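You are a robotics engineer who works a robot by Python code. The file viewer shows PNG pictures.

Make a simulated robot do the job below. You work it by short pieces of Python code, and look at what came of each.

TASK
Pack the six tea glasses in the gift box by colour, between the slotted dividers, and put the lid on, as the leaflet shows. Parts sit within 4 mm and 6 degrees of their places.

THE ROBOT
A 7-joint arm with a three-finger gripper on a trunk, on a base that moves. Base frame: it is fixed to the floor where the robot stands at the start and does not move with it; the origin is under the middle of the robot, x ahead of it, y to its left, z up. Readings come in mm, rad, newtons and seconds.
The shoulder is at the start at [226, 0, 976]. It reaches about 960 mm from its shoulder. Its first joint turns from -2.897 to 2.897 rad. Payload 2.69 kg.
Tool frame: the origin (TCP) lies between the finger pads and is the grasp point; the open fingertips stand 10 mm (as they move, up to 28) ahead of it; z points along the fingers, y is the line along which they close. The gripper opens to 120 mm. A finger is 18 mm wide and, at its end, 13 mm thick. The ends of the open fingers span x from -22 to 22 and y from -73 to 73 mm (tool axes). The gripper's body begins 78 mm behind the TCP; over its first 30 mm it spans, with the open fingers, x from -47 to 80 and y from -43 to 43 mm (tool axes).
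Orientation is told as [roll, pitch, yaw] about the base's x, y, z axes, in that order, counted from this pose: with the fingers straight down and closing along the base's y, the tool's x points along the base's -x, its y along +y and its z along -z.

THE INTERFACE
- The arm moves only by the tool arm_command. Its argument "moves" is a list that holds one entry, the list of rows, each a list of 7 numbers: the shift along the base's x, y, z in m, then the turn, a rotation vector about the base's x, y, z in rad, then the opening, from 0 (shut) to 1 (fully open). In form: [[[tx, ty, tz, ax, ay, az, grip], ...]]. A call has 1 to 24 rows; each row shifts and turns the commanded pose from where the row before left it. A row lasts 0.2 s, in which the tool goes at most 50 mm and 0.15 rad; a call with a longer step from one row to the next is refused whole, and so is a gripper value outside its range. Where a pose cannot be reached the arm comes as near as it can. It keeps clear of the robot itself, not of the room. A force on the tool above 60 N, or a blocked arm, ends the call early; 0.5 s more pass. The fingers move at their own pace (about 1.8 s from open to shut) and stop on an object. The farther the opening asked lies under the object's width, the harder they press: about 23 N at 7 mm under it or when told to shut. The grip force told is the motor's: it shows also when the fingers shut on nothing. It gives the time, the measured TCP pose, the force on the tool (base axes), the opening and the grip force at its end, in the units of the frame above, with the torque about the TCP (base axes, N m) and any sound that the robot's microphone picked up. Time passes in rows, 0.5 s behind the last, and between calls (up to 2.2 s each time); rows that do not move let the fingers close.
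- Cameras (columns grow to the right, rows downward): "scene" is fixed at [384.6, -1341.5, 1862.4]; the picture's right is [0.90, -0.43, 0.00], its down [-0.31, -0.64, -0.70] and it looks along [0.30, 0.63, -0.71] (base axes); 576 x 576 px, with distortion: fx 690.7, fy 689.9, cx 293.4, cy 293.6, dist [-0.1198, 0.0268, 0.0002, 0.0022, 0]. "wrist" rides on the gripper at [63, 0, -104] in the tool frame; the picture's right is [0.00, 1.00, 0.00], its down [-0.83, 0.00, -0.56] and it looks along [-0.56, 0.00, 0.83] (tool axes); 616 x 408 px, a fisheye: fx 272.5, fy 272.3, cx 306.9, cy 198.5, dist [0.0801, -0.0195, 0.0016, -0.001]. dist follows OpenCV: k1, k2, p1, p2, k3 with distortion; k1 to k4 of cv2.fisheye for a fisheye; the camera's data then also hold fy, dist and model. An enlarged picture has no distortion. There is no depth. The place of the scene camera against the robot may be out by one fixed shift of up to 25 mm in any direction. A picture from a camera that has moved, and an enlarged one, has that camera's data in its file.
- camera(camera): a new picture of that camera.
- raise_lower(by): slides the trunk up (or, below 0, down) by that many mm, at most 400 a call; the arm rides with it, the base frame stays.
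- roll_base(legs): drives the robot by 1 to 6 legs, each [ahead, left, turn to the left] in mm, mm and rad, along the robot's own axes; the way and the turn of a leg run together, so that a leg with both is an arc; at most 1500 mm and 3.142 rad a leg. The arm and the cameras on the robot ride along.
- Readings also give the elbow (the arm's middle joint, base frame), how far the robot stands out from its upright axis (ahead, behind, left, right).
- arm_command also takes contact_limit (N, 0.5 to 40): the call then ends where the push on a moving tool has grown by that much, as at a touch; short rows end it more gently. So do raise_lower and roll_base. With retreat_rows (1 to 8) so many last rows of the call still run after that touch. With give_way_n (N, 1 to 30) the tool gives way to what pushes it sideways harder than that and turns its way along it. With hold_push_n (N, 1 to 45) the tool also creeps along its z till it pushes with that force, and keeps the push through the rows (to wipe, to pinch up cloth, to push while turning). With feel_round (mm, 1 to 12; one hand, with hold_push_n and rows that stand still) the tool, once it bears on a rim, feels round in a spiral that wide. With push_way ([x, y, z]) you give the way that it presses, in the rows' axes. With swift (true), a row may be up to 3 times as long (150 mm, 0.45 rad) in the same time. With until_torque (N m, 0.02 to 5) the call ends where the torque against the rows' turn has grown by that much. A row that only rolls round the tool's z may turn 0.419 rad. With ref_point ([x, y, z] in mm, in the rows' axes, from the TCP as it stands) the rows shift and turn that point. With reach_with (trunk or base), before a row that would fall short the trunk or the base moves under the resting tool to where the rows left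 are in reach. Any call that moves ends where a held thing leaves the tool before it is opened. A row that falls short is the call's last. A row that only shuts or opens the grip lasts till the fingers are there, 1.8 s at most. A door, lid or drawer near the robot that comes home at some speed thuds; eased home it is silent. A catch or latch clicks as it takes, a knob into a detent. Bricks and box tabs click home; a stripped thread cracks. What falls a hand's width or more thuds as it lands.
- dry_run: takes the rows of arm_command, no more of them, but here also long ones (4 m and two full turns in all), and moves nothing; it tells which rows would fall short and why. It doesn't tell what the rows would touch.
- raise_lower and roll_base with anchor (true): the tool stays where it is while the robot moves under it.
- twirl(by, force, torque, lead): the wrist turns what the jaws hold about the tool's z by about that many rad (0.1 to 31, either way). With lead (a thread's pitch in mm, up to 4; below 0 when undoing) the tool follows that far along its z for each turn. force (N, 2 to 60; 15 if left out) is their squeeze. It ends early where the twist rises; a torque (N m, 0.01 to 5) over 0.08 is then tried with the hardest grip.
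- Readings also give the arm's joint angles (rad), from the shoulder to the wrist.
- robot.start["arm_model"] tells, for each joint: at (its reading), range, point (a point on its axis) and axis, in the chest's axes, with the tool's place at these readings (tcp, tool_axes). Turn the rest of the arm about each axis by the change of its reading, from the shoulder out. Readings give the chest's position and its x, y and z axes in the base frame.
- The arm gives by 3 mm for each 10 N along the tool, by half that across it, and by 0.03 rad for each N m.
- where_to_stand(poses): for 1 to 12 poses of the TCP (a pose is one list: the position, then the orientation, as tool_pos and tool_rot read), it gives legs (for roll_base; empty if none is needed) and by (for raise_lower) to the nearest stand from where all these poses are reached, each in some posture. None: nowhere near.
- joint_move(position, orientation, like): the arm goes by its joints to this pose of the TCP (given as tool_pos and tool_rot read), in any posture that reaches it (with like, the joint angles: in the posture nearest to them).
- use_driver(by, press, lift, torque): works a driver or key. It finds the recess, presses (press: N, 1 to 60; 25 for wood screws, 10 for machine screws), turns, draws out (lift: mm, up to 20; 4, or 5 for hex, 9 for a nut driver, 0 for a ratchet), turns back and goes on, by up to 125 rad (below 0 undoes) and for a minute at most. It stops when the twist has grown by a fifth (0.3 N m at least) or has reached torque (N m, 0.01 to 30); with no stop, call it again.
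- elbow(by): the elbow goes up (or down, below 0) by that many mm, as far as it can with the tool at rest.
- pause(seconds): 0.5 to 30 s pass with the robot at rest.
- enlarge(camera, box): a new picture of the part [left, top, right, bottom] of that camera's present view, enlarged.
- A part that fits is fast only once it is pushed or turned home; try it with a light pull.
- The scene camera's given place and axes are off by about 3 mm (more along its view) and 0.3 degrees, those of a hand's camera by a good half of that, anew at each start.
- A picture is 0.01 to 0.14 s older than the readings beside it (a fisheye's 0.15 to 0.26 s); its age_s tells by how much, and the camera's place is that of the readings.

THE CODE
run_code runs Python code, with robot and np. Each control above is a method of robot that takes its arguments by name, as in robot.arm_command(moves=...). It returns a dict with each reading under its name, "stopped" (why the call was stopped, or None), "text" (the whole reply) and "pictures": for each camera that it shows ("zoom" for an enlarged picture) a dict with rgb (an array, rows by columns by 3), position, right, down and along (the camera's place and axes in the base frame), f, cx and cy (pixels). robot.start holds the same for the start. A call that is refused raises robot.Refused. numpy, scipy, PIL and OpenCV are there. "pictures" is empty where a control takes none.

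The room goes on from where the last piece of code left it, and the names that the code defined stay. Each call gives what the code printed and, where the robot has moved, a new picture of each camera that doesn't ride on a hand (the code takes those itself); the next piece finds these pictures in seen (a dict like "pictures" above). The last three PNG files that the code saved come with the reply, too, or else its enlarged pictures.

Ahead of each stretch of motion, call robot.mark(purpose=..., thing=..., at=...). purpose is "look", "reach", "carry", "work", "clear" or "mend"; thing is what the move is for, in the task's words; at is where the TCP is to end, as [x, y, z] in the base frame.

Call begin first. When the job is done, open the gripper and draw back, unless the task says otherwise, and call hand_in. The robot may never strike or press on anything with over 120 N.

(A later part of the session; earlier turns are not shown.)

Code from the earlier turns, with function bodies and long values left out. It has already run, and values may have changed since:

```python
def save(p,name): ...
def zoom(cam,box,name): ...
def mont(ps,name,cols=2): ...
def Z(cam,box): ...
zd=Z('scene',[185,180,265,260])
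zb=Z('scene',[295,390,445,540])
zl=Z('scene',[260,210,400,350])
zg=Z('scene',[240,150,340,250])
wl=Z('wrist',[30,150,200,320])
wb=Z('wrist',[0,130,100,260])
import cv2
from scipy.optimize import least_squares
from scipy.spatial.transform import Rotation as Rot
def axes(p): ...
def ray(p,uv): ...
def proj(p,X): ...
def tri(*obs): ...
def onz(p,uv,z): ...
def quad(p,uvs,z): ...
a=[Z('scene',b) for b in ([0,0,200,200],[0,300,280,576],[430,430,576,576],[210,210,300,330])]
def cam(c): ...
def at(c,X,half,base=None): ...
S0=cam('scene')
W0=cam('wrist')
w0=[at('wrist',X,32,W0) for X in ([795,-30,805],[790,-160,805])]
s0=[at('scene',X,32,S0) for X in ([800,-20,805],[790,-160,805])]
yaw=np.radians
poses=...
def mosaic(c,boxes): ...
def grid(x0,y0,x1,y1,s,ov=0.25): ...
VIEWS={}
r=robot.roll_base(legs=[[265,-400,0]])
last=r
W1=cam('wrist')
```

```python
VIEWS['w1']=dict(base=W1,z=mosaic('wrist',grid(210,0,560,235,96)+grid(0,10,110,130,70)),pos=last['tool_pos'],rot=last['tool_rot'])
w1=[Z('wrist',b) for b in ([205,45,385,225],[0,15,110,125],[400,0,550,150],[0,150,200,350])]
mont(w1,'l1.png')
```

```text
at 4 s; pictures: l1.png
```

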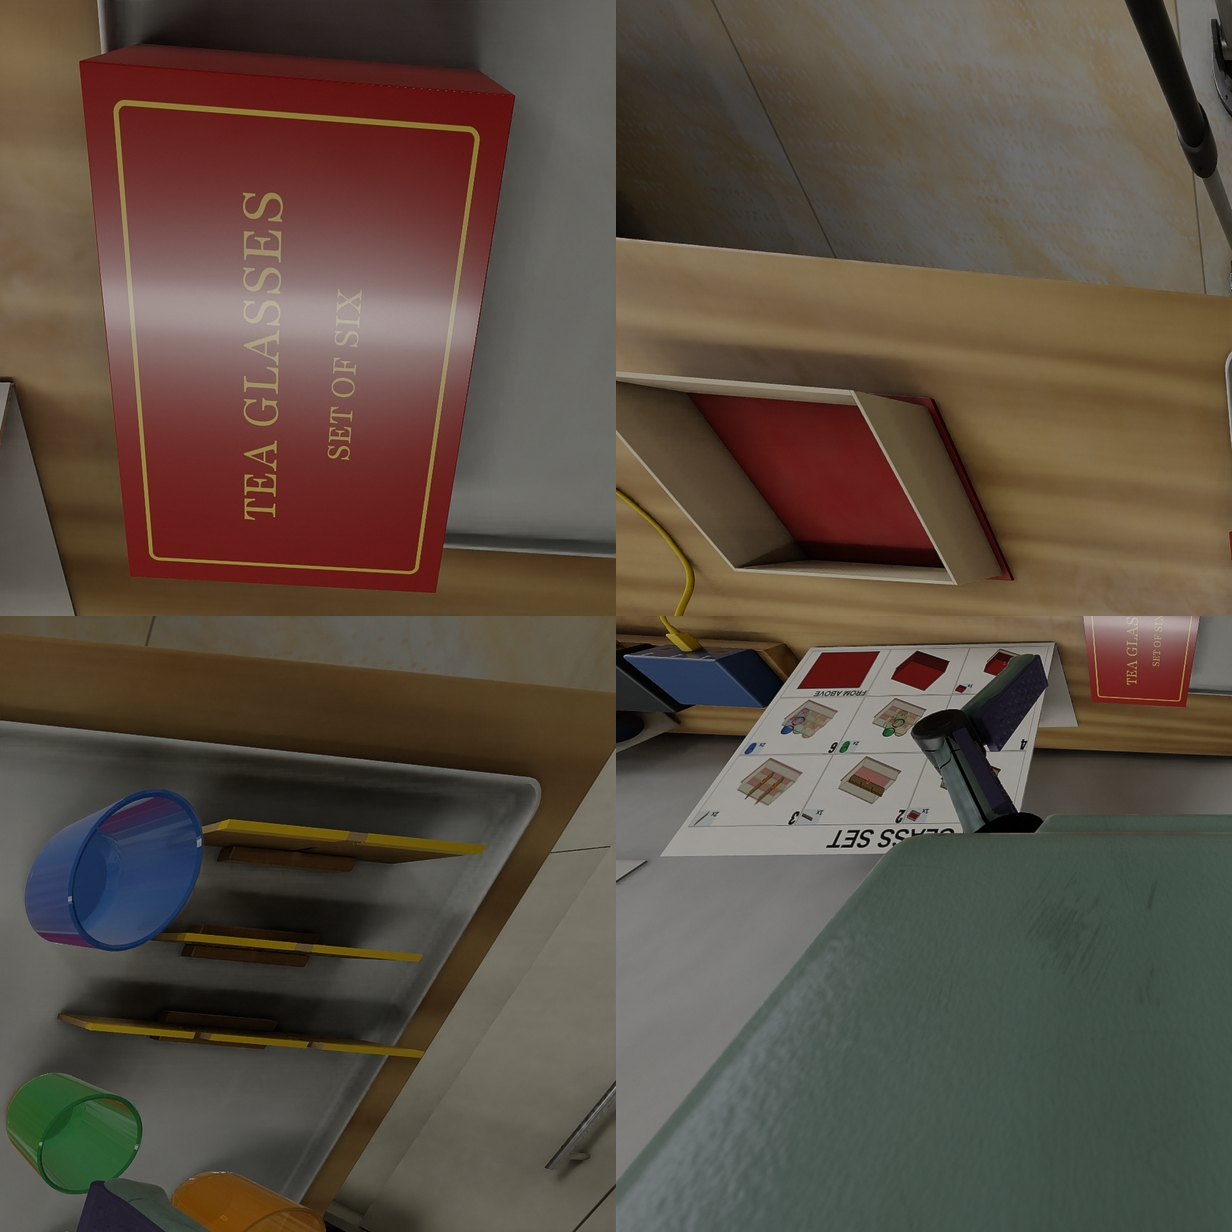

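```python
OBS=[]
def ob(view,p,**pts):
    for k,uv in pts.items(): OBS.append((view,k,np.array([(uv[0]-p['cx'])/p['f'],(uv[1]-p['cy'])/p['f']]),1.2/p['f']))
ob('s0',zl,LNL=(30,159),LFL=(390,65),LFR=(511,233),LNR=(131,338))
ob('w1',w1[0],LNR=(80,61),LNL=(515,95),LFL=(436,592),LFR=(130,576))
ob('w0',wl,LNR=(208,274))
ob('s0',zb,BNL=(68,118),BFL=(323,30),BFR=(535,379),BNR=(257,484))
ob('w1',w1[1],BNL=(236,391),BFL=(342,585),BFR=(118,571))
ob('w0',wb,BFL=(129,436))
ob('s0',s0[0],Af=(131,303),Bf=(288,266),Df=(407,163))
ob('s0',s0[1],An=(110,282),Dn=(481,277))
ob('w0',w0[0],Af=(315,154),Bf=(318,346),Df=(484,528))
ob('w0',w0[1],Bn=(286,327),Dn=(161,492))
ob('w1',w1[2],An=(222,210),Af=(484,234),Bf=(420,342),Dn=(93,410),Df=(421,437),Bn=(189,321))
CAL=dict(s=np.zeros(6),w=np.zeros(6))
def pose_of(p,kind,cal=None,extra=None):
    cal=CAL if cal is None else cal
    R=axes(p); o=np.array(p['position'],float); c=cal[kind]+(0 if extra is None else extra)
    o=o+(c[:3] if kind=='s' else R.T@c[:3])
    return o,Rot.from_rotvec(c[3:]).as_matrix()@R
names=sorted({o[1] for o in OBS if sum(q[1]==o[1] for q in OBS)>1})
def init(n):
    A=np.zeros((3,3));b=np.zeros(3)
    for v,k,xy,s in OBS:
        if k==n:
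            o,R=pose_of(VIEWS[v]['base'],v[0]);d=R.T@np.r_[xy,1];d/=np.linalg.norm(d);M=np.eye(3)-np.outer(d,d);A+=M;b+=M@o
    return np.linalg.solve(A,b)
def res(x):
    cal=dict(s=x[:6],w=x[6:12]); ex={'w0':x[12:18],'w1':x[18:24],'s0':np.zeros(6)}; P=dict(zip(names,x[24:].reshape(-1,3))); r=[]
    ps={v:pose_of(VIEWS[v]['base'],v[0],cal,ex[v]) for v in ex}
    for v,k,xy,s in OBS:
        if k in P:
            o,R=ps[v];c=R@(P[k]-o); r+=list((c[:2]/c[2]-xy)/s)
    r+=list(x[:3]/12)+list(x[3:6]/0.004)+list(x[6:9]/1.5)+list(x[9:12]/0.003)
    for e in (x[12:18],x[18:24]): r+=list(e[:3]/0.3)+list(e[3:]/0.001)
    return np.array(r)
x0=np.r_[np.zeros(24),np.concatenate([init(n) for n in names])]
sol=least_squares(res,x0,x_scale='jac'); x=sol.x
cov=np.linalg.inv(sol.jac.T@sol.jac); sd=np.sqrt(np.diag(cov))
print(sol.cost,x[:24].reshape(4,6)*[1,1,1,1000,1000,1000],sd[:12].reshape(2,6)*[1,1,1,1000,1000,1000]); 
P=dict(zip(names,x[24:].reshape(-1,3)))
for i,n in enumerate(names): print(n,P[n].round(1),sd[24+3*i:27+3*i].round(1))
print(res(x)[:-24].round(1))
CAL=dict(s=x[:6].copy(),w=x[6:12].copy()); EX={'w0':x[12:18].copy(),'w1':x[18:24].copy()}
for a,b in (('LNL','LFL'),('LNR','LFR'),('LNL','LNR'),('LFL','LFR'),('BNL','BFL'),('BFL','BFR'),('An','Af'),('Bn','Bf'),('Dn','Df')):
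    d=P[b]-P[a]; print(a,b,np.linalg.norm(d).round(1),np.degrees(np.arctan2(d[1],d[0])).round(2))
```

```text
19.078861465059628 [[-10.391  15.043  -0.541  -3.143   0.94    5.258]
 [ -0.235   0.139   0.083  -2.519   1.882  -1.741]
 [  0.     -0.016  -0.022  -0.03    0.129   0.065]
 [ -0.01    0.022   0.025  -0.25    0.08   -0.258]] [[3.986 4.57  5.101 2.809 2.527 2.315]
 [1.49  1.49  1.49  2.475 1.962 1.572]]
Af [737.6 -21.3 834. ] [1.8 1.7 1.7]
An [ 728.2 -151.   834.8] [1.8 2.1 2.1]
BFL [ 840.8 -722.5  838. ] [2.  2.2 2.4]
BFR [ 828.7 -924.   839.5] [2.1 2.7 2.6]
BNL [ 705.2 -715.4  838.9] [1.9 2.2 2.3]
Bf [782.  -24.6 833.9] [1.9 1.8 1.7]
Bn [ 772.  -152.3  835.6] [1.8 1.8 1.7]
Df [828.8   5.2 833.8] [1.9 1.8 1.8]
Dn [ 814.7 -189.1  835. ] [1.8 1.8 1.7]
LFL [1012.6 -312.4  875.3] [2.3 1.9 2.4]
LFR [1003.3 -456.   875.3] [2.2 1.8 2.2]
LNL [ 803.7 -298.1  874.4] [1.8 1.8 2.2]
LNR [ 794.1 -441.6  875.2] [1.8 1.7 1.9]
[-1.3  0.1  0.3 -0.4  0.3 -0.3 -1.7  0.7  0.2  1.2 -0.3  0.6 -0.  -0.4 -0.  -0.3 -0.9 -0.2  0.2 -0.   0.2 -0.1  0.1 -0.1  0.1 -0.3 -0.2 -0.6  0.
 -0.3  0.2  0.1 -0.4 -1.2 -0.3  0.1 -0.2  0.6  1.9  1.  -0.2 -0.5 -0.1 -0.5  0.   0.1 -0.1  0.1  0.4  0.6 -0.  -0.3  2.3 -1.4 -1.1  0.3 -0.2  0.1
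 -0.7  0.5  0.7  1.  -1.  -1.6]
LNL LFL 209.4 -3.9
LNR LFR 209.7 -3.94
LNL LNR 143.8 -93.81
LFL LFR 143.9 -93.69
BNL BFL 135.7 -2.99
BFL BFR 201.9 -93.44
An Af 130.1 85.89
Bn Bf 128.0 85.54
Dn Df 194.8 85.85
at 4 s; pictures: none, as the robot has not moved
```

```python
from scipy.spatial.transform import Slerp
R0=np.diag([-1.,1,-1])
def RY(deg): return Rot.from_euler('z',deg,degrees=True)
CMD=dict(p=np.array(last['tool_pos'],float),R=Rot.from_euler('xyz',[0,0,0.0007]),g=1.0)
def plan(wps,vmax=48.,wmax=0.14,blend=40.,acc=18.,vend=None,start=None):
    """wps: list of (pos,Rot|None,grip_mm|None). Returns list of (p,R,g) per row."""
    st=start or CMD
    Ps=[st['p']];Rs=[st['R']];Gs=[st['g']]
    for w in wps:
        Ps.append(np.array(w[0],float));Rs.append(w[1] if len(w)>1 and w[1] is not None else Rs[-1]);Gs.append(w[2]/120. if len(w)>2 and w[2] is not None else Gs[-1])
    Ps=np.array(Ps);n=len(Ps)-1
    L=np.array([max(np.linalg.norm(Ps[i+1]-Ps[i]),(Rs[i+1]*Rs[i].inv()).magnitude()*vmax/wmax,1e-3) for i in range(n)]);S=np.r_[0,np.cumsum(L)]
    sl=Slerp(S,Rot.concatenate(Rs))
    lin=lambda s:np.array([np.interp(s,S,Ps[:,k]) for k in range(3)])
    bl=blend if hasattr(blend,'__len__') else [blend]*(n-1)
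    def pos(s):
        for i in range(1,n):
            b=min(bl[i-1],L[i-1]*(1 if i==1 else .5),L[i]*(1 if i==n-1 else .5))
            if b>0 and abs(s-S[i])<b:
                t=(s-S[i]+b)/(2*b); return (1-t)**2*lin(S[i]-b)+2*t*(1-t)*Ps[i]+t*t*lin(S[i]+b)
        return lin(s)
    N=1
    while True:
        k=np.arange(N); v=np.minimum(vmax,np.minimum(acc*(k+1),(vend or acc*.6)+acc*(N-1-k)))
        if v.sum()>=S[-1]: break
        N+=1
    ss=np.minimum(np.cumsum(v)*S[-1]/v.sum(),S[-1])
    return [(pos(s),sl(s),float(np.interp(s,S,Gs))) for s in ss]
def rows_of(path,start=None):
    st=start or CMD; p,R=st['p'],st['R'];rows=[]
    for q,Q,g in path:
        rows.append([float(a) for a in np.r_[(q-p)/1000,(Q*R.inv()).as_rotvec(),min(1,max(0,g))]]);p,R=q,Q
    return rows
def brief(r):
    print('t',r['time'],'pos',r['tool_pos'],'rot',np.degrees(r['tool_rot']).round(2),'F',r['ft_force'],'T',r['torque'],'w',r['grip_width'],'ff',r['finger_force'],'\n   q',r['joint angles'],'elbow',r['elbow'],'stopped:',r['stopped'])
    known=('time','tool_pos','tool_rot','ft_force','torque','grip_width','finger_force','joint angles','elbow','trunk travel','robot x','stands out','chest')
    for l in r['text'].split('\n'):
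        if not l.startswith(known): print('   !',l)
def run(path,**kw):
    global last
    for i in range(0,len(path),24):
        seg=path[i:i+24]
        r=robot.arm_command(moves=[rows_of(seg)],**kw); last=r
        if r['stopped']:
            CMD.update(p=np.array(r['tool_pos'],float),R=Rot.from_euler('xyz',r['tool_rot']),g=seg[-1][2]); break
        CMD.update(p=seg[-1][0].copy(),R=seg[-1][1],g=seg[-1][2])
    brief(r); return r
def dry(path,start=None):
    st=start or CMD
    if len(path)>24: path=[path[int(round(i))] for i in np.linspace(0,len(path)-1,24)]
    r=robot.dry_run(moves=[rows_of(path,st)]); print(len(path),r['text']); return r
def grip(mm,**kw): return run([(CMD['p'].copy(),CMD['R'],mm/120.)],**kw)
Dc=(P['Dn']+P['Df'])/2; print(Dc)
path=plan([([Dc[0],Dc[1],960],RY(-94.15),30),([Dc[0],Dc[1],895],None,None)],blend=60)
dry(path)
dry(path+plan([([Dc[0],Dc[1],840],),([Dc[0],Dc[1],960],),([767,-820,960],),([767,-820,840],)],start=dict(p=path[-1][0],R=path[-1][1],g=.2)))
```

```text
[821.778 -91.957 834.411]
16 every row is in reach
24 every row is in reach
at 4 s; pictures: scene
```

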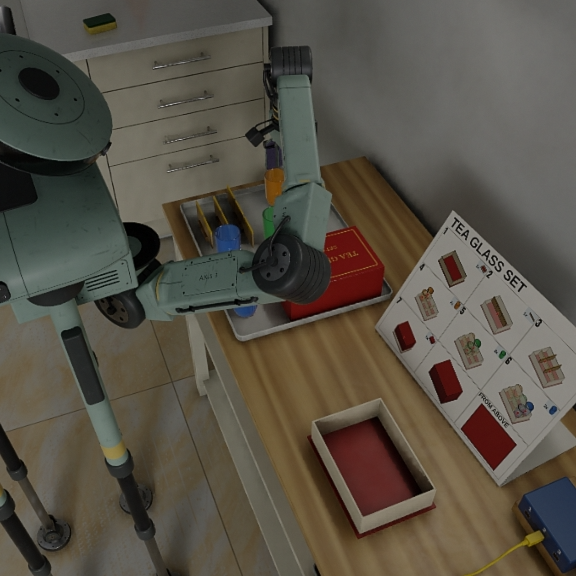

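```python
robot.mark(purpose='reach',thing='long slotted divider',at=[822,-92,840])
r=run(path)
W2=cam('wrist'); save(W2,'w.png')
VIEWS['w2']=dict(base=W2,z=mosaic('wrist',grid(20,0,596,330,110)),pos=last['tool_pos'],rot=last['tool_rot'])
S2=cam('scene')
s2=at('scene',[822,-92,870],48,S2)
w2=Z('wrist',[140,0,476,336])
mont([s2,w2],'l1.png')
```

```text
t 7.3 pos [821.8, -93.4, 895.9] rot [  0.06  -0.06 -94.14] F [0.1, -0.6, 0.4] T [0.0, -0.02, -0.01] w 29.5 ff 0.1 
   q [0.25, 1.89, -1.384, 1.888, -1.21, 1.642, 0.183] elbow [824.6, -450.4, 1094.6] stopped: None
   ! joints allow a turn about the tool's z of: [2.793, -3.142]
at 7 s; pictures: scene, w.png, l1.png
```

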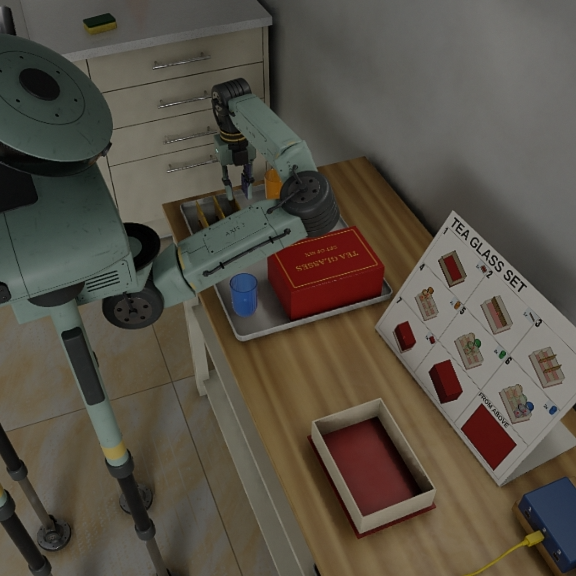

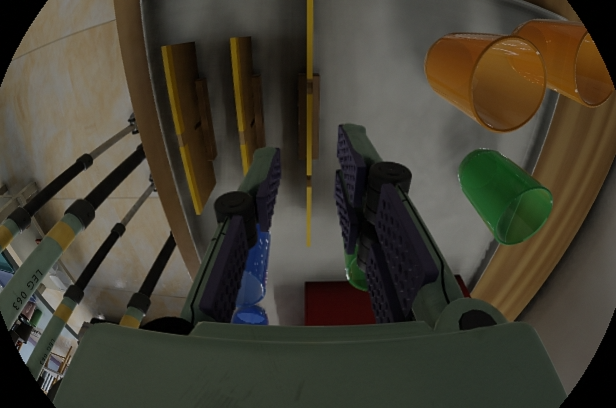

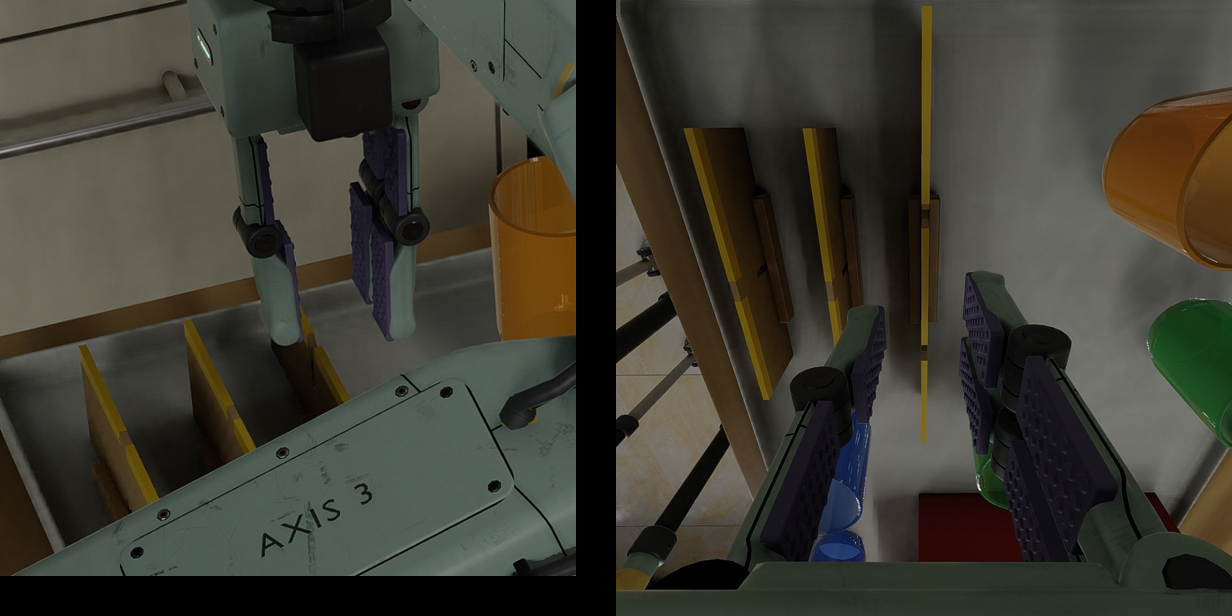

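```python
def vpose(v):
    return pose_of(VIEWS[v]['base'],v[0],CAL,EX.get(v))
def bestpic(v,xy):
    best=None
    for p in VIEWS[v]['z']:
        H,W=p['rgb'].shape[:2];u=p['f']*xy[0]+p['cx'];w=p['f']*xy[1]+p['cy'];m=min(u,w,W-1-u,H-1-w)
        sc=min(m,60)*1e5+p['f'] if m>0 else m
        if best is None or sc>best[0]: best=(sc,p)
    return best[1] if best[0]>0 else None
def crop(v,X,mm=24,n=240,label='',gain=1.6):
    o,R=vpose(v);c=R@(np.array(X,float)-o);xy=c[:2]/c[2];p=bestpic(v,xy)
    f=n/mm*c[2]; q=dict(f=f,cx=n/2-f*xy[0],cy=n/2-f*xy[1],view=v)
    if p is None: q['rgb']=np.zeros((n,n,3),np.uint8); return q
    g=np.arange(n,dtype=np.float32);U,V=np.meshgrid((g-q['cx'])/f*p['f']+p['cx'],(g-q['cy'])/f*p['f']+p['cy'])
    im=cv2.remap(np.asarray(p['rgb']).astype(np.uint8),U.astype(np.float32),V.astype(np.float32),cv2.INTER_CUBIC)
    im=np.clip(im*gain,0,255).astype(np.uint8); h=n//2
    for a,b in ((6,16),(-16,-6)):
        cv2.line(im,(h+a,h),(h+b,h),(0,255,255),1);cv2.line(im,(h,h+a),(h,h+b),(0,255,255),1)
    cv2.putText(im,label,(3,14),0,0.45,(0,255,255),1); im[0]=255;im[:,0]=255
    q['rgb']=im; return q
ob('w2',w2,Df=(311,7),Dn=(308,442),Af=(73,128),An=(150,399),Bf=(191.5,128),LNL=(303,494))
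def BA():
    global CAL,EX,P,names
    names=sorted({o[1] for o in OBS if len({q[0] for q in OBS if q[1]==o[1]})>1}); vs=sorted({o[0] for o in OBS if o[0][0]=='w'}); n0=12+6*len(vs)
    def res(x):
        cal=dict(s=x[:6],w=x[6:12]); ex={v:x[12+6*i:18+6*i] for i,v in enumerate(vs)}; PP=dict(zip(names,x[n0:].reshape(-1,3))); r=[]
        ps={v:pose_of(VIEWS[v]['base'],v[0],cal,ex.get(v)) for v in {o[0] for o in OBS}}
        for v,k,xy,s in OBS:
            if k in PP:
                o,R=ps[v];c=R@(PP[k]-o); r+=list((c[:2]/c[2]-xy)/s)
        r+=list(x[:3]/12)+list(x[3:6]/0.004)+list(x[6:9]/1.5)+list(x[9:12]/0.003)
        for e in ex.values(): r+=list(e[:3]/0.3)+list(e[3:]/0.001)
        for grp in (('LNL','LFL','LFR','LNR'),('Af','An','Bf','Bn','Df','Dn'),('BNL','BFL','BFR','BNR')):
            z=np.array([PP[k][2] for k in grp if k in PP]); r+=list((z-z.mean())/0.2)
        return np.array(r)
    x0=np.r_[CAL['s'],CAL['w'],np.zeros(6*len(vs)),np.concatenate([init(n) for n in names])]
    sol=least_squares(res,x0,x_scale='jac',loss='soft_l1'); x=sol.x
    sd=np.sqrt(np.diag(np.linalg.inv(sol.jac.T@sol.jac)))
    print(sol.cost,'\n',x[:n0].reshape(-1,6)*[1,1,1,1000,1000,1000],'\n',sd[:12].reshape(2,6)*[1,1,1,1000,1000,1000])
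    P=dict(zip(names,x[n0:].reshape(-1,3)))
    for i,n in enumerate(names): print(n,P[n].round(1),sd[n0+3*i:n0+3+3*i].round(1))
    CAL=dict(s=x[:6].copy(),w=x[6:12].copy()); EX={v:x[12+6*i:18+6*i].copy() for i,v in enumerate(vs)}
    for a,b in (('LNL','LFL'),('LNR','LFR'),('LNL','LNR'),('LFL','LFR'),('BNL','BFL'),('BFL','BFR'),('An','Af'),('Bn','Bf'),('Dn','Df')):
        d=P[b]-P[a]; print(a,b,np.linalg.norm(d).round(1),np.degrees(np.arctan2(d[1],d[0])).round(2))
BA()
L=[(v,k) for v in ('s0','w0','w1','w2') for k in ('Af','An','Bf','Bn','Df','Dn')]
C=[crop(v,P[k],mm=16,n=200,label=v+k) for v,k in L]; mont(C,'l1.png',6)
```

```text
114.87051793774295 
 [[-12.263   4.51    6.915  -2.447   1.604   2.9  ]
 [ -2.532  -0.16   -0.002  -0.623   0.254  -2.906]
 [  0.09   -0.141   0.081  -0.788  -0.396  -0.458]
 [ -0.13   -0.044   0.32    0.091   0.263   0.099]
 [ -0.018   0.197  -2.199   0.519   0.143   0.087]] 
 [[4.427 3.945 5.372 2.852 2.615 2.317]
 [0.744 1.056 1.314 2.223 1.552 1.769]]
Af [737.9 -22.7 833.4] [0.7 0.8 1.7]
An [ 728.4 -151.4  833.3] [0.8 1.  1.8]
BFL [ 842.  -727.1  834.9] [1.2 1.8 2. ]
BFR [ 829.8 -930.6  835. ] [1.5 2.4 2. ]
BNL [ 705.2 -719.8  835. ] [1.2 1.9 2. ]
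Bf [782.4 -26.  833.4] [0.7 0.8 1.7]
Bn [ 773.1 -154.4  833.5] [0.7 0.9 1.8]
Df [829.3   3.8 833.4] [0.8 0.8 1.8]
Dn [ 815.5 -190.9  833.5] [0.6 0.8 1.7]
LFL [1015.7 -313.8  872.3] [1.2 1.  1.9]
LFR [1006.1 -458.8  872.3] [1.2 1.1 1.9]
LNL [ 804.4 -299.5  872.3] [0.7 0.9 1.9]
LNR [ 794.8 -444.2  872.4] [0.9 1.1 1.9]
LNL LFL 211.8 -3.86
LNR LFR 211.8 -3.96
LNL LNR 144.9 -93.78
LFL LFR 145.3 -93.76
BNL BFL 137.0 -3.06
BFL BFR 203.9 -93.45
An Af 129.0 85.79
Bn Bf 128.8 85.86
Dn Df 195.1 85.94
at 7 s; pictures: l1.png
```

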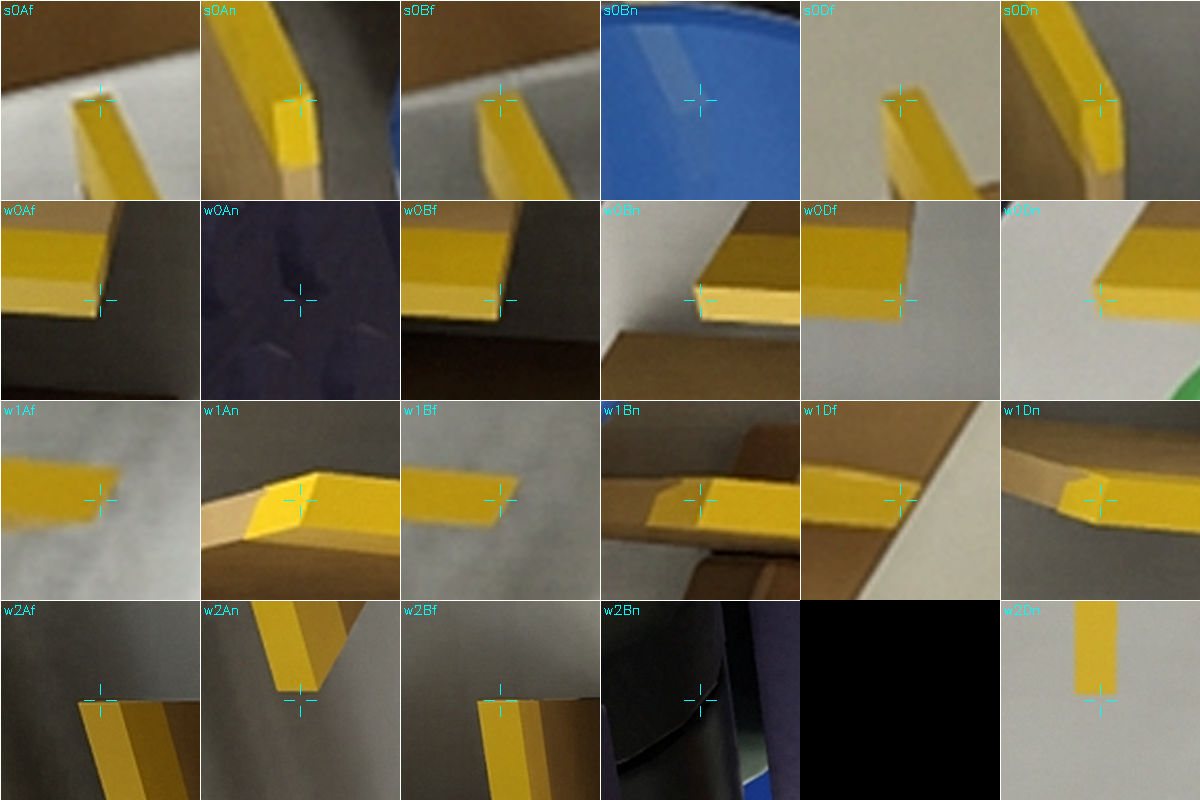

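```python
FS=dict(s=0.,w=0.)
def BA(sf=1e-5,s0=0.3,spp=1e-6,keep=False,verbose=True,sr=0.001):
    global CAL,EX,P,names
    names=sorted({o[1] for o in OBS if len({q[0] for q in OBS if q[1]==o[1]})>1}); vs=sorted({o[0] for o in OBS if o[0][0]=='w'}); n0=12+6*len(vs)
    def res(x):
        cal=dict(s=x[:6],w=x[6:12]); ex={v:x[12+6*i:18+6*i] for i,v in enumerate(vs)}; PP=dict(zip(names,x[n0:-4].reshape(-1,3))); r=[]
        fs=dict(s=x[-2],w=x[-1]); pp=dict(s=0,w=x[-4:-2])
        ps={v:pose_of(VIEWS[v]['base'],v[0],cal,ex.get(v)) for v in {o[0] for o in OBS}}
        for v,k,xy,s in OBS:
            if k in PP:
                o,R=ps[v];c=R@(PP[k]-o); r+=list((c[:2]/c[2]*(1+fs[v[0]])+pp[v[0]]-xy)/s)
        r+=list(x[:3]/12)+list(x[3:6]/0.004)+list(x[6:9]/1.5)+list(x[9:12]/0.003)+list(x[-2:]/sf)+list(x[-4:-2]/spp)
        for v,e in ex.items():
            if v=='w0':
                R=axes(W0); r+=list(R.T@e[:3]/[s0,s0,0.3])+list(R.T@e[3:]/[sr,sr,sr*max(1,s0)])
            else: r+=list(e[:3]/0.3)+list(e[3:]/sr)
        for grp in (('LNL','LFL','LFR','LNR'),('Af','An','Bf','Bn','Df','Dn'),('BNL','BFL','BFR','BNR')):
            z=np.array([PP[k][2] for k in grp if k in PP]); r+=list((z-z.mean())/0.2)
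        return np.array(r)
    x0=np.r_[CAL['s'],CAL['w'],np.zeros(6*len(vs)),np.concatenate([init(n) for n in names]),0,0,0,0]
    sol=least_squares(res,x0,x_scale='jac'); x=sol.x
    sd=np.sqrt(np.diag(np.linalg.inv(sol.jac.T@sol.jac)))
    print('cost',round(sol.cost,1),'pp,fs',x[-4:]*100,'%\n',x[:n0].reshape(-1,6)*[1,1,1,1000,1000,1000])
    PP=dict(zip(names,x[n0:-4].reshape(-1,3)))
    if verbose:
        for i,n in enumerate(names): print(n,PP[n].round(1),sd[n0+3*i:n0+3+3*i].round(1))
        for a,b in (('LNL','LFL'),('LNR','LFR'),('LNL','LNR'),('LFL','LFR'),('BNL','BFL'),('BFL','BFR'),('An','Af'),('Bn','Bf'),('Dn','Df')):
            d=PP[b]-PP[a]; print(a,b,np.linalg.norm(d).round(1),np.degrees(np.arctan2(d[1],d[0])).round(2))
    else: print(PP['Df'],PP['Dn'],PP['BFR'])
    if keep:
        P=PP;CAL=dict(s=x[:6].copy(),w=x[6:12].copy()); EX={v:x[12+6*i:18+6*i].copy() for i,v in enumerate(vs)}; FS.update(s=x[-2],w=x[-1])
BA(verbose=False);BA(sf=0.01,verbose=False);BA(s0=8,verbose=False);BA(sf=0.01,spp=0.01,verbose=False);BA(sf=0.01,s0=8,spp=0.01)
```

```text
cost 1657.0 pp,fs [-0.  0. -0.  0.] %
 [[-39.701 -73.649  47.253  -8.919   3.991 -15.088]
 [ -3.103  -7.602  -4.223  18.154  -6.68  -13.   ]
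 [  0.426  -1.234   0.701  -6.294  -6.897  -5.533]
 [ -0.65   -0.47    1.7     0.347   6.195   4.408]
 [  0.1     1.399  -2.57    7.964  -0.04   -0.319]]
[831.631   8.18  827.267] [ 815.878 -191.231  825.561] [ 828.235 -972.771  805.298]
cost 1589.9 pp,fs [-0.     0.    -1.759  4.067] %
 [[-30.741 -43.242  21.341  -5.545   0.064 -14.675]
 [  0.116 -12.043  -7.658  23.795  -4.007 -14.042]
 [  0.092  -0.969   0.27   -4.509  -4.195  -5.107]
 [ -0.36   -0.435   1.352   0.252   4.133   4.46 ]
 [  0.272   0.922  -1.928   6.901  -0.384  -0.914]]
[834.869   9.522 820.334] [ 819.12  -188.262  818.615] [ 831.016 -963.866  798.631]
cost 1560.9 pp,fs [ 0. -0. -0.  0.] %
 [[ -52.559 -117.87    66.774  -10.719    9.495   -8.793]
 [ -10.165  -12.449   -7.133   17.007  -10.353   -7.428]
 [  15.791  -14.671   -8.897   -2.389   -5.781   -4.751]
 [  -0.478   -0.662    0.95    -1.768    5.12     4.244]
 [   0.05     0.6     -1.844    6.048   -0.087   -0.918]]
[824.439  16.775 814.045] [ 809.131 -191.022  812.677] [ 827.419 -998.002  793.511]
cost 1583.4 pp,fs [-0.462  1.275 -1.626  4.023] %
 [[-29.764 -46.253  16.078  -7.556   2.193 -14.068]
 [ -1.763 -11.402  -7.338  27.409  -4.394 -13.351]
 [  0.086  -0.855   0.277  -3.84   -4.24   -4.835]
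 [ -0.376  -0.429   1.256   0.199   4.032   4.467]
 [  0.219   0.828  -1.826   6.687  -0.281  -1.116]]
[833.33   10.009 817.621] [ 817.744 -188.301  815.963] [ 829.959 -963.889  796.685]
cost 1510.3 pp,fs [ 1.058 -0.675 -4.734  1.672] %
 [[-30.465 -65.805  27.938  -1.815   6.241  -6.572]
 [ -7.524 -14.526  -9.237  19.197 -12.773  -4.317]
 [ 17.12  -17.915 -11.398  -1.398  -4.683  -4.783]
 [ -0.489  -0.722   0.817  -1.976   4.489   3.99 ]
 [  0.165   0.427  -1.561   5.509  -0.474  -0.809]]
Af [726.3 -11.6 811.8] [1.4 1.1 2.1]
An [ 715.9 -152.5  811.5] [1.4 0.8 2.1]
BFL [ 846.6 -772.8  791.8] [2.  3.  2.2]
BFR [ 832.  -994.7  791.7] [2.4 3.8 2.2]
BNL [ 694.8 -763.   791.8] [2.1 2.8 2.2]
Bf [774.5 -15.3 811.7] [1.2 1.1 2.1]
Bn [ 764.  -149.9  811.5] [1.2 0.8 2.1]
Df [825.7  16.9 811.8] [1.1 1.2 2.1]
Dn [ 811.1 -191.2  810.3] [1.1 0.7 2.1]
LFL [1044.3 -313.1  828.7] [1.3 1.4 2.1]
LFR [1032.3 -476.8  828.8] [1.5 1.9 2.1]
LNL [ 803.8 -293.7  827.3] [1.2 1.  2.1]
LNR [ 792.6 -462.5  829.7] [1.4 1.5 2.1]
LNL LFL 241.3 -4.6
LNR LFR 240.1 -3.41
LNL LNR 169.2 -93.78
LFL LFR 164.1 -94.2
BNL BFL 152.1 -3.7
BFL BFR 222.5 -93.76
An Af 141.3 85.77
Bn Bf 135.0 85.57
Dn Df 208.6 85.98
at 7 s; pictures: none, as the robot has not moved
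```

```python
OBS[:]=[o for o in OBS if not(o[0]=='w2' and o[1]=='LNL')]
BA(sf=0.01,verbose=False);BA(s0=8,verbose=False);BA(keep=True)
L=[(v,k) for v in ('s0','w0','w1','w2') for k in ('Af','An','Bf','Bn','Df','Dn')]+[(v,k) for v in('s0','w1') for k in('LNL','LFL','LFR','LNR','BNL','BFL')]
C=[crop(v,P[k],mm=16,n=200,label=v+k) for v,k in L]; mont(C,'l1.png',6)
```

```text
cost 32.3 pp,fs [0.    0.    0.468 1.59 ] %
 [[-14.13    5.596   4.14   -2.959   0.185   4.336]
 [ -1.591  -1.649  -1.033  -0.531   2.421  -2.467]
 [  0.005  -0.08   -0.007  -0.189   0.656  -0.459]
 [ -0.08   -0.067   0.214  -0.033  -0.556   0.154]
 [  0.011   0.08   -0.248   0.163   0.169   0.031]]
[829.892   3.406 830.035] [ 816.111 -190.31   830.196] [ 830.075 -927.981  832.828]
cost 35.7 pp,fs [ 0.  0. -0.  0.] %
 [[-18.476  -4.404   9.116  -3.574   1.3     3.542]
 [ -4.283  -1.53   -0.875  -3.414   1.575  -2.369]
 [  5.289  -2.201  -1.31   -0.303   0.784  -1.24 ]
 [ -0.131  -0.049   0.173  -0.175  -0.043  -0.348]
 [ -0.048   0.064  -0.315   0.099   0.237   0.125]]
[827.29    5.549 829.551] [ 813.205 -190.931  829.714] [ 826.905 -936.633  832.733]
cost 41.7 pp,fs [0. 0. 0. 0.] %
 [[-12.488   6.211   4.314  -2.659   1.149   4.249]
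 [ -2.88    0.114   0.14   -2.986   1.406  -1.819]
 [  0.161  -0.197   0.147  -0.927  -0.326  -0.557]
 [ -0.223  -0.067   0.354   0.116   0.198   0.056]
 [ -0.053   0.268  -0.495   0.479   0.284   0.299]]
Af [737.4 -23.6 832.8] [0.5 0.5 1.6]
An [ 728.1 -152.3  832.7] [0.5 0.6 1.6]
BFL [ 841.3 -727.2  835.8] [1.  1.3 1.9]
BFR [ 829.1 -930.3  836. ] [1.2 1.8 1.9]
BNL [ 704.8 -720.3  835.9] [1.  1.4 1.9]
Bf [781.8 -26.8 832.8] [0.5 0.5 1.6]
Bn [ 772.4 -155.   833.1] [0.5 0.5 1.6]
Df [828.6   2.9 832.9] [0.5 0.5 1.6]
Dn [ 814.9 -191.5  833. ] [0.5 0.5 1.6]
LFL [1014.3 -314.8  872.9] [1.  0.7 1.8]
LFR [1004.9 -459.4  872.9] [1.  0.8 1.8]
LNL [ 803.9 -300.8  872.9] [0.5 0.6 1.8]
LNR [ 794.4 -444.9  872.9] [0.6 0.7 1.7]
LNL LFL 210.9 -3.82
LNR LFR 211.1 -3.93
LNL LNR 144.4 -93.76
LFL LFR 144.8 -93.69
BNL BFL 136.7 -2.9
BFL BFR 203.5 -93.45
An Af 129.1 85.88
Bn Bf 128.5 85.8
Dn Df 194.9 85.97
at 7 s; pictures: l1.png
```

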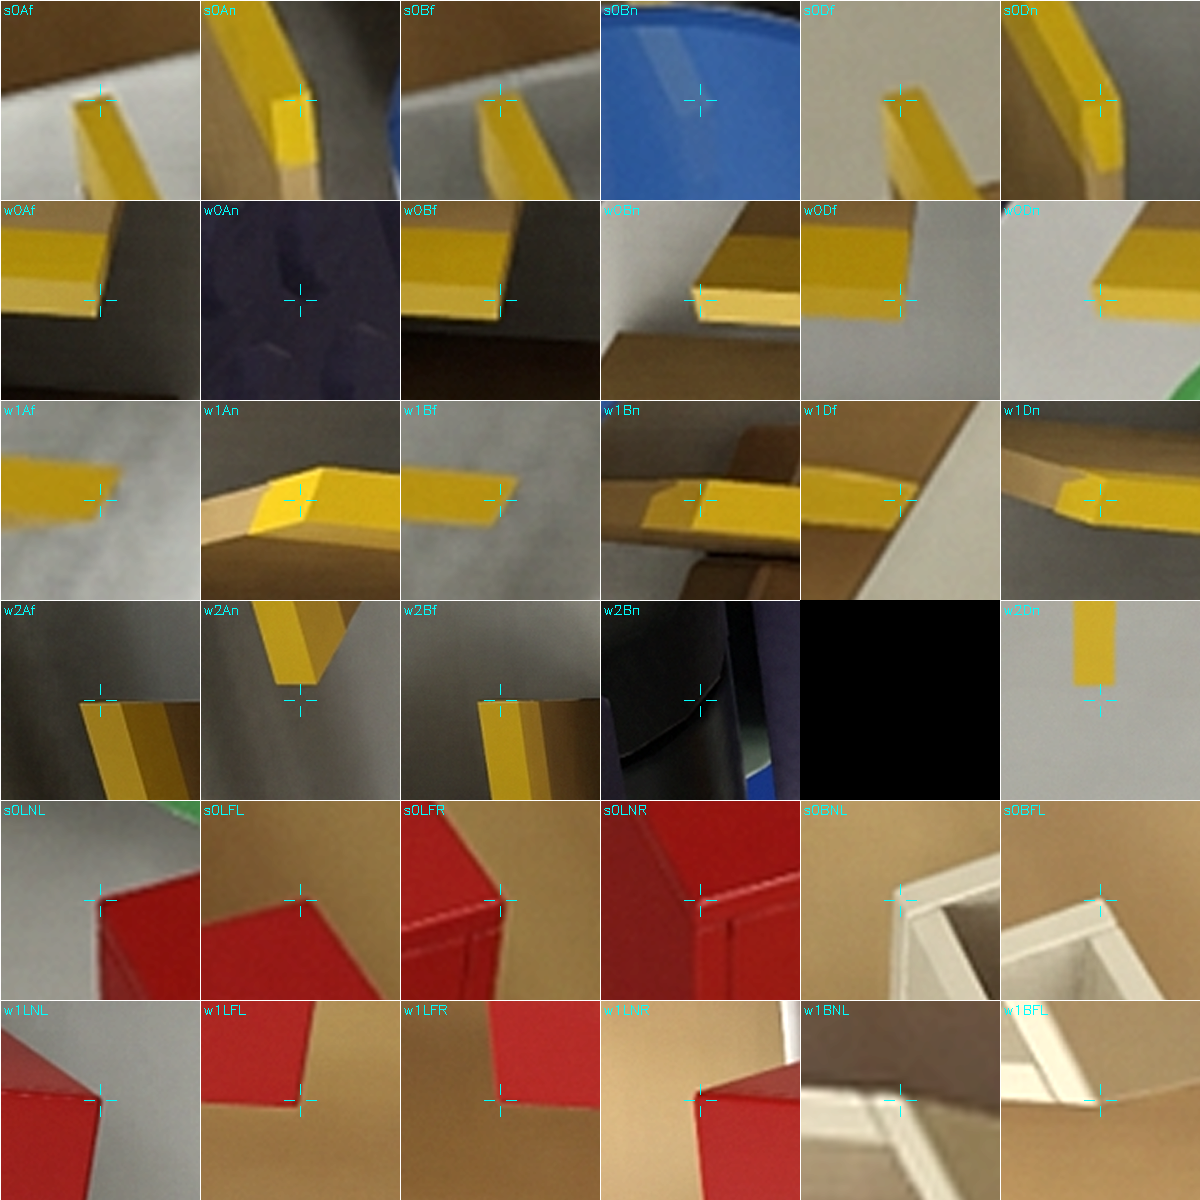

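```python
W2b=cam('wrist'); w2b=Z('wrist',[140,0,476,336])
for p in (W2,W2b,w2,w2b): print({k:v for k,v in p.items() if k!='rgb'})
print(robot.camera(camera='wrist')['text'])
d=np.abs(w2['rgb'].astype(int)-w2b['rgb'].astype(int)).astype(np.uint8)*3
f2=Z('wrist',[240,105,380,245])
mont([w2b,d,f2],'l1.png')
print({k:v for k,v in f2.items() if k!='rgb'})
```

```text
{'position': array([826.5, -29.3, 999.8]), 'right': array([ 0.998, -0.067,  0.004]), 'down': array([-0.058, -0.828,  0.558]), 'along': array([-0.034, -0.557, -0.83 ]), 'f': 272.5, 'cx': 306.9, 'cy': 198.5, 'fy': 272.3, 'dist': array([ 0.08 , -0.019,  0.002, -0.001]), 'model': 'fisheye', 'age_s': 0.237}
{'position': array([826.5, -29.3, 999.8]), 'right': array([ 0.998, -0.067,  0.004]), 'down': array([-0.058, -0.828,  0.558]), 'along': array([-0.034, -0.557, -0.83 ]), 'f': 272.5, 'cx': 306.9, 'cy': 198.5, 'fy': 272.3, 'dist': array([ 0.08 , -0.019,  0.002, -0.001]), 'model': 'fisheye', 'age_s': 0.237}
{'position': array([826.5, -29.3, 999.8]), 'right': array([ 0.998, -0.067,  0.004]), 'down': array([-0.058, -0.828,  0.558]), 'along': array([-0.034, -0.557, -0.83 ]), 'f': 373.5, 'cx': 305.1, 'cy': 376.3, 'age_s': 0.237}
{'position': array([826.5, -29.3, 999.8]), 'right': array([ 0.998, -0.067,  0.004]), 'down': array([-0.058, -0.828,  0.558]), 'along': array([-0.034, -0.557, -0.83 ]), 'f': 373.5, 'cx': 305.1, 'cy': 376.3, 'age_s': 0.237}
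taken
{'position': array([826.5, -29.3, 999.8]), 'right': array([ 0.998, -0.067,  0.004]), 'down': array([-0.058, -0.828,  0.558]), 'along': array([-0.034, -0.557, -0.83 ]), 'f': 1142.3, 'cx': 293.8, 'cy': 414.0, 'age_s': 0.237}
at 7 s; pictures: l1.png
```

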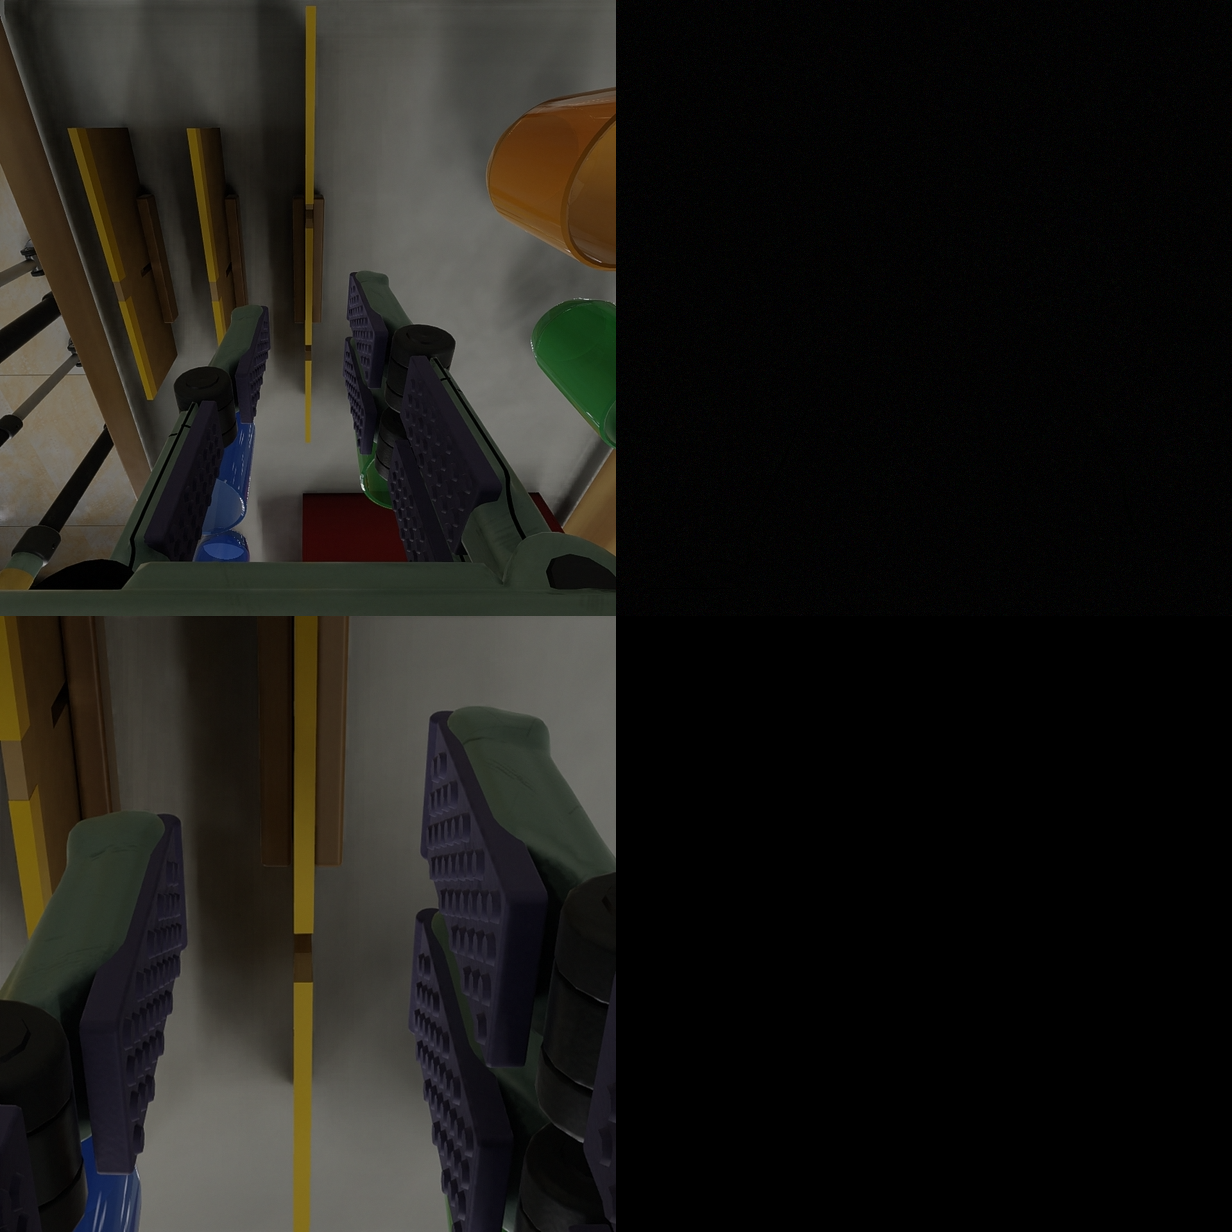

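```python
def still(path,n=1): return path+[path[-1]]*n
path=plan([([821.7,-93.5,838],RY(-94.1),20)],vmax=25)
path+= [(path[-1][0],path[-1][1],0.0)]
r=run(still(path,1))
def snap(name,boxes=None,s=110):
    c='wrist' if name[0]=='w' else 'scene'
    B=cam(c); VIEWS[name]=dict(base=B,z=mosaic(c,boxes if boxes is not None else grid(60,0,556,330,s)),pos=last['tool_pos'],rot=last['tool_rot'],cmd=dict(CMD)); return B
W3=snap('w3'); w3=Z('wrist',[140,0,476,336]); VIEWS['w3']['z'].append(w3)
s3=at('scene',[822,-92,830],48)
mont([s3,w3],'l1.png')
```

```text
t 9.4 pos [821.4, -94.5, 839.2] rot [  0.06  -0.06 -94.14] F [0.1, 0.1, 0.8] T [-0.01, 0.02, 0.0] w 3.3 ff 20.1 
   q [0.253, 1.826, -1.48, 1.946, -1.302, 1.562, 0.204] elbow [834.2, -458.8, 1067.4] stopped: None
   ! mean force: [-0.12, -0.1, 0.37]
   ! joints allow a turn about the tool's z of: [2.793, -3.142]
at 9 s; pictures: scene, l1.png
```

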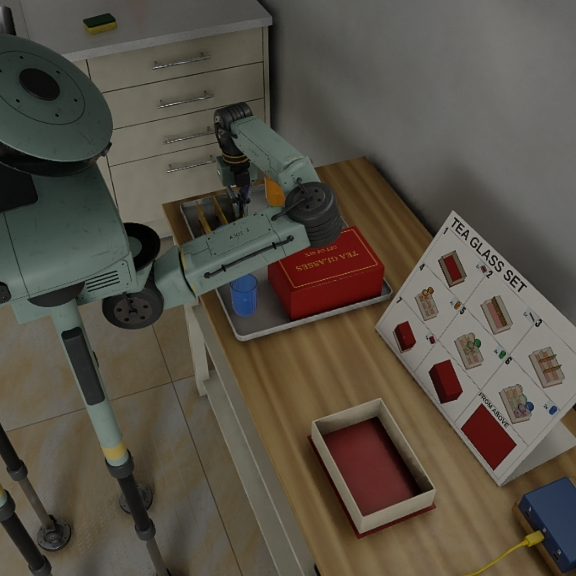

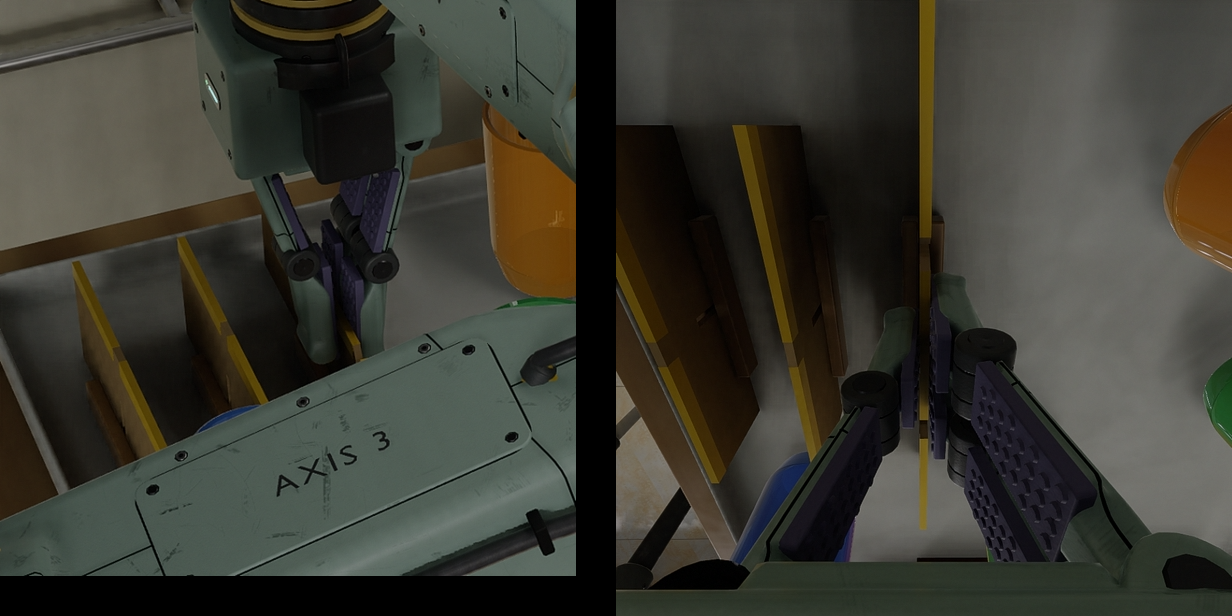

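```python
robot.mark(purpose='carry',thing='long slotted divider',at=[767,-825,839])
path=plan([([821.7,-93.5,975],),([767,-825,975],RY(-93.4)),([767,-825,908],)],blend=[45,40],vmax=49.5,acc=24,vend=12)
print(len(path))
r=run(still(path,max(0,min(2,24-len(path)))))
W4=snap('w4'); w4=Z('wrist',[140,0,476,336]); VIEWS['w4']['z'].append(w4)
S4=snap('s4',grid(290,350,450,550,96))
s4=Z('scene',[280,360,460,540])
mont([s4,w4],'l1.png'); save(W4,'w.png')
```

```text
21
t 14.1 pos [768.3, -824.7, 909.0] rot [ -0.06   0.   -93.11] F [0.2, 0.8, 0.6] T [0.03, -0.04, -0.04] w 3.3 ff 20.4 
   q [1.859, 1.808, -1.351, 1.677, -1.306, 1.758, -1.648] elbow [421.4, -747.1, 1067.1] stopped: None
   ! mean force: [0.64, -0.11, -0.44]
   ! joints allow a turn about the tool's z of: [1.571, -1.396]
at 14 s; pictures: scene, l1.png, w.png
```

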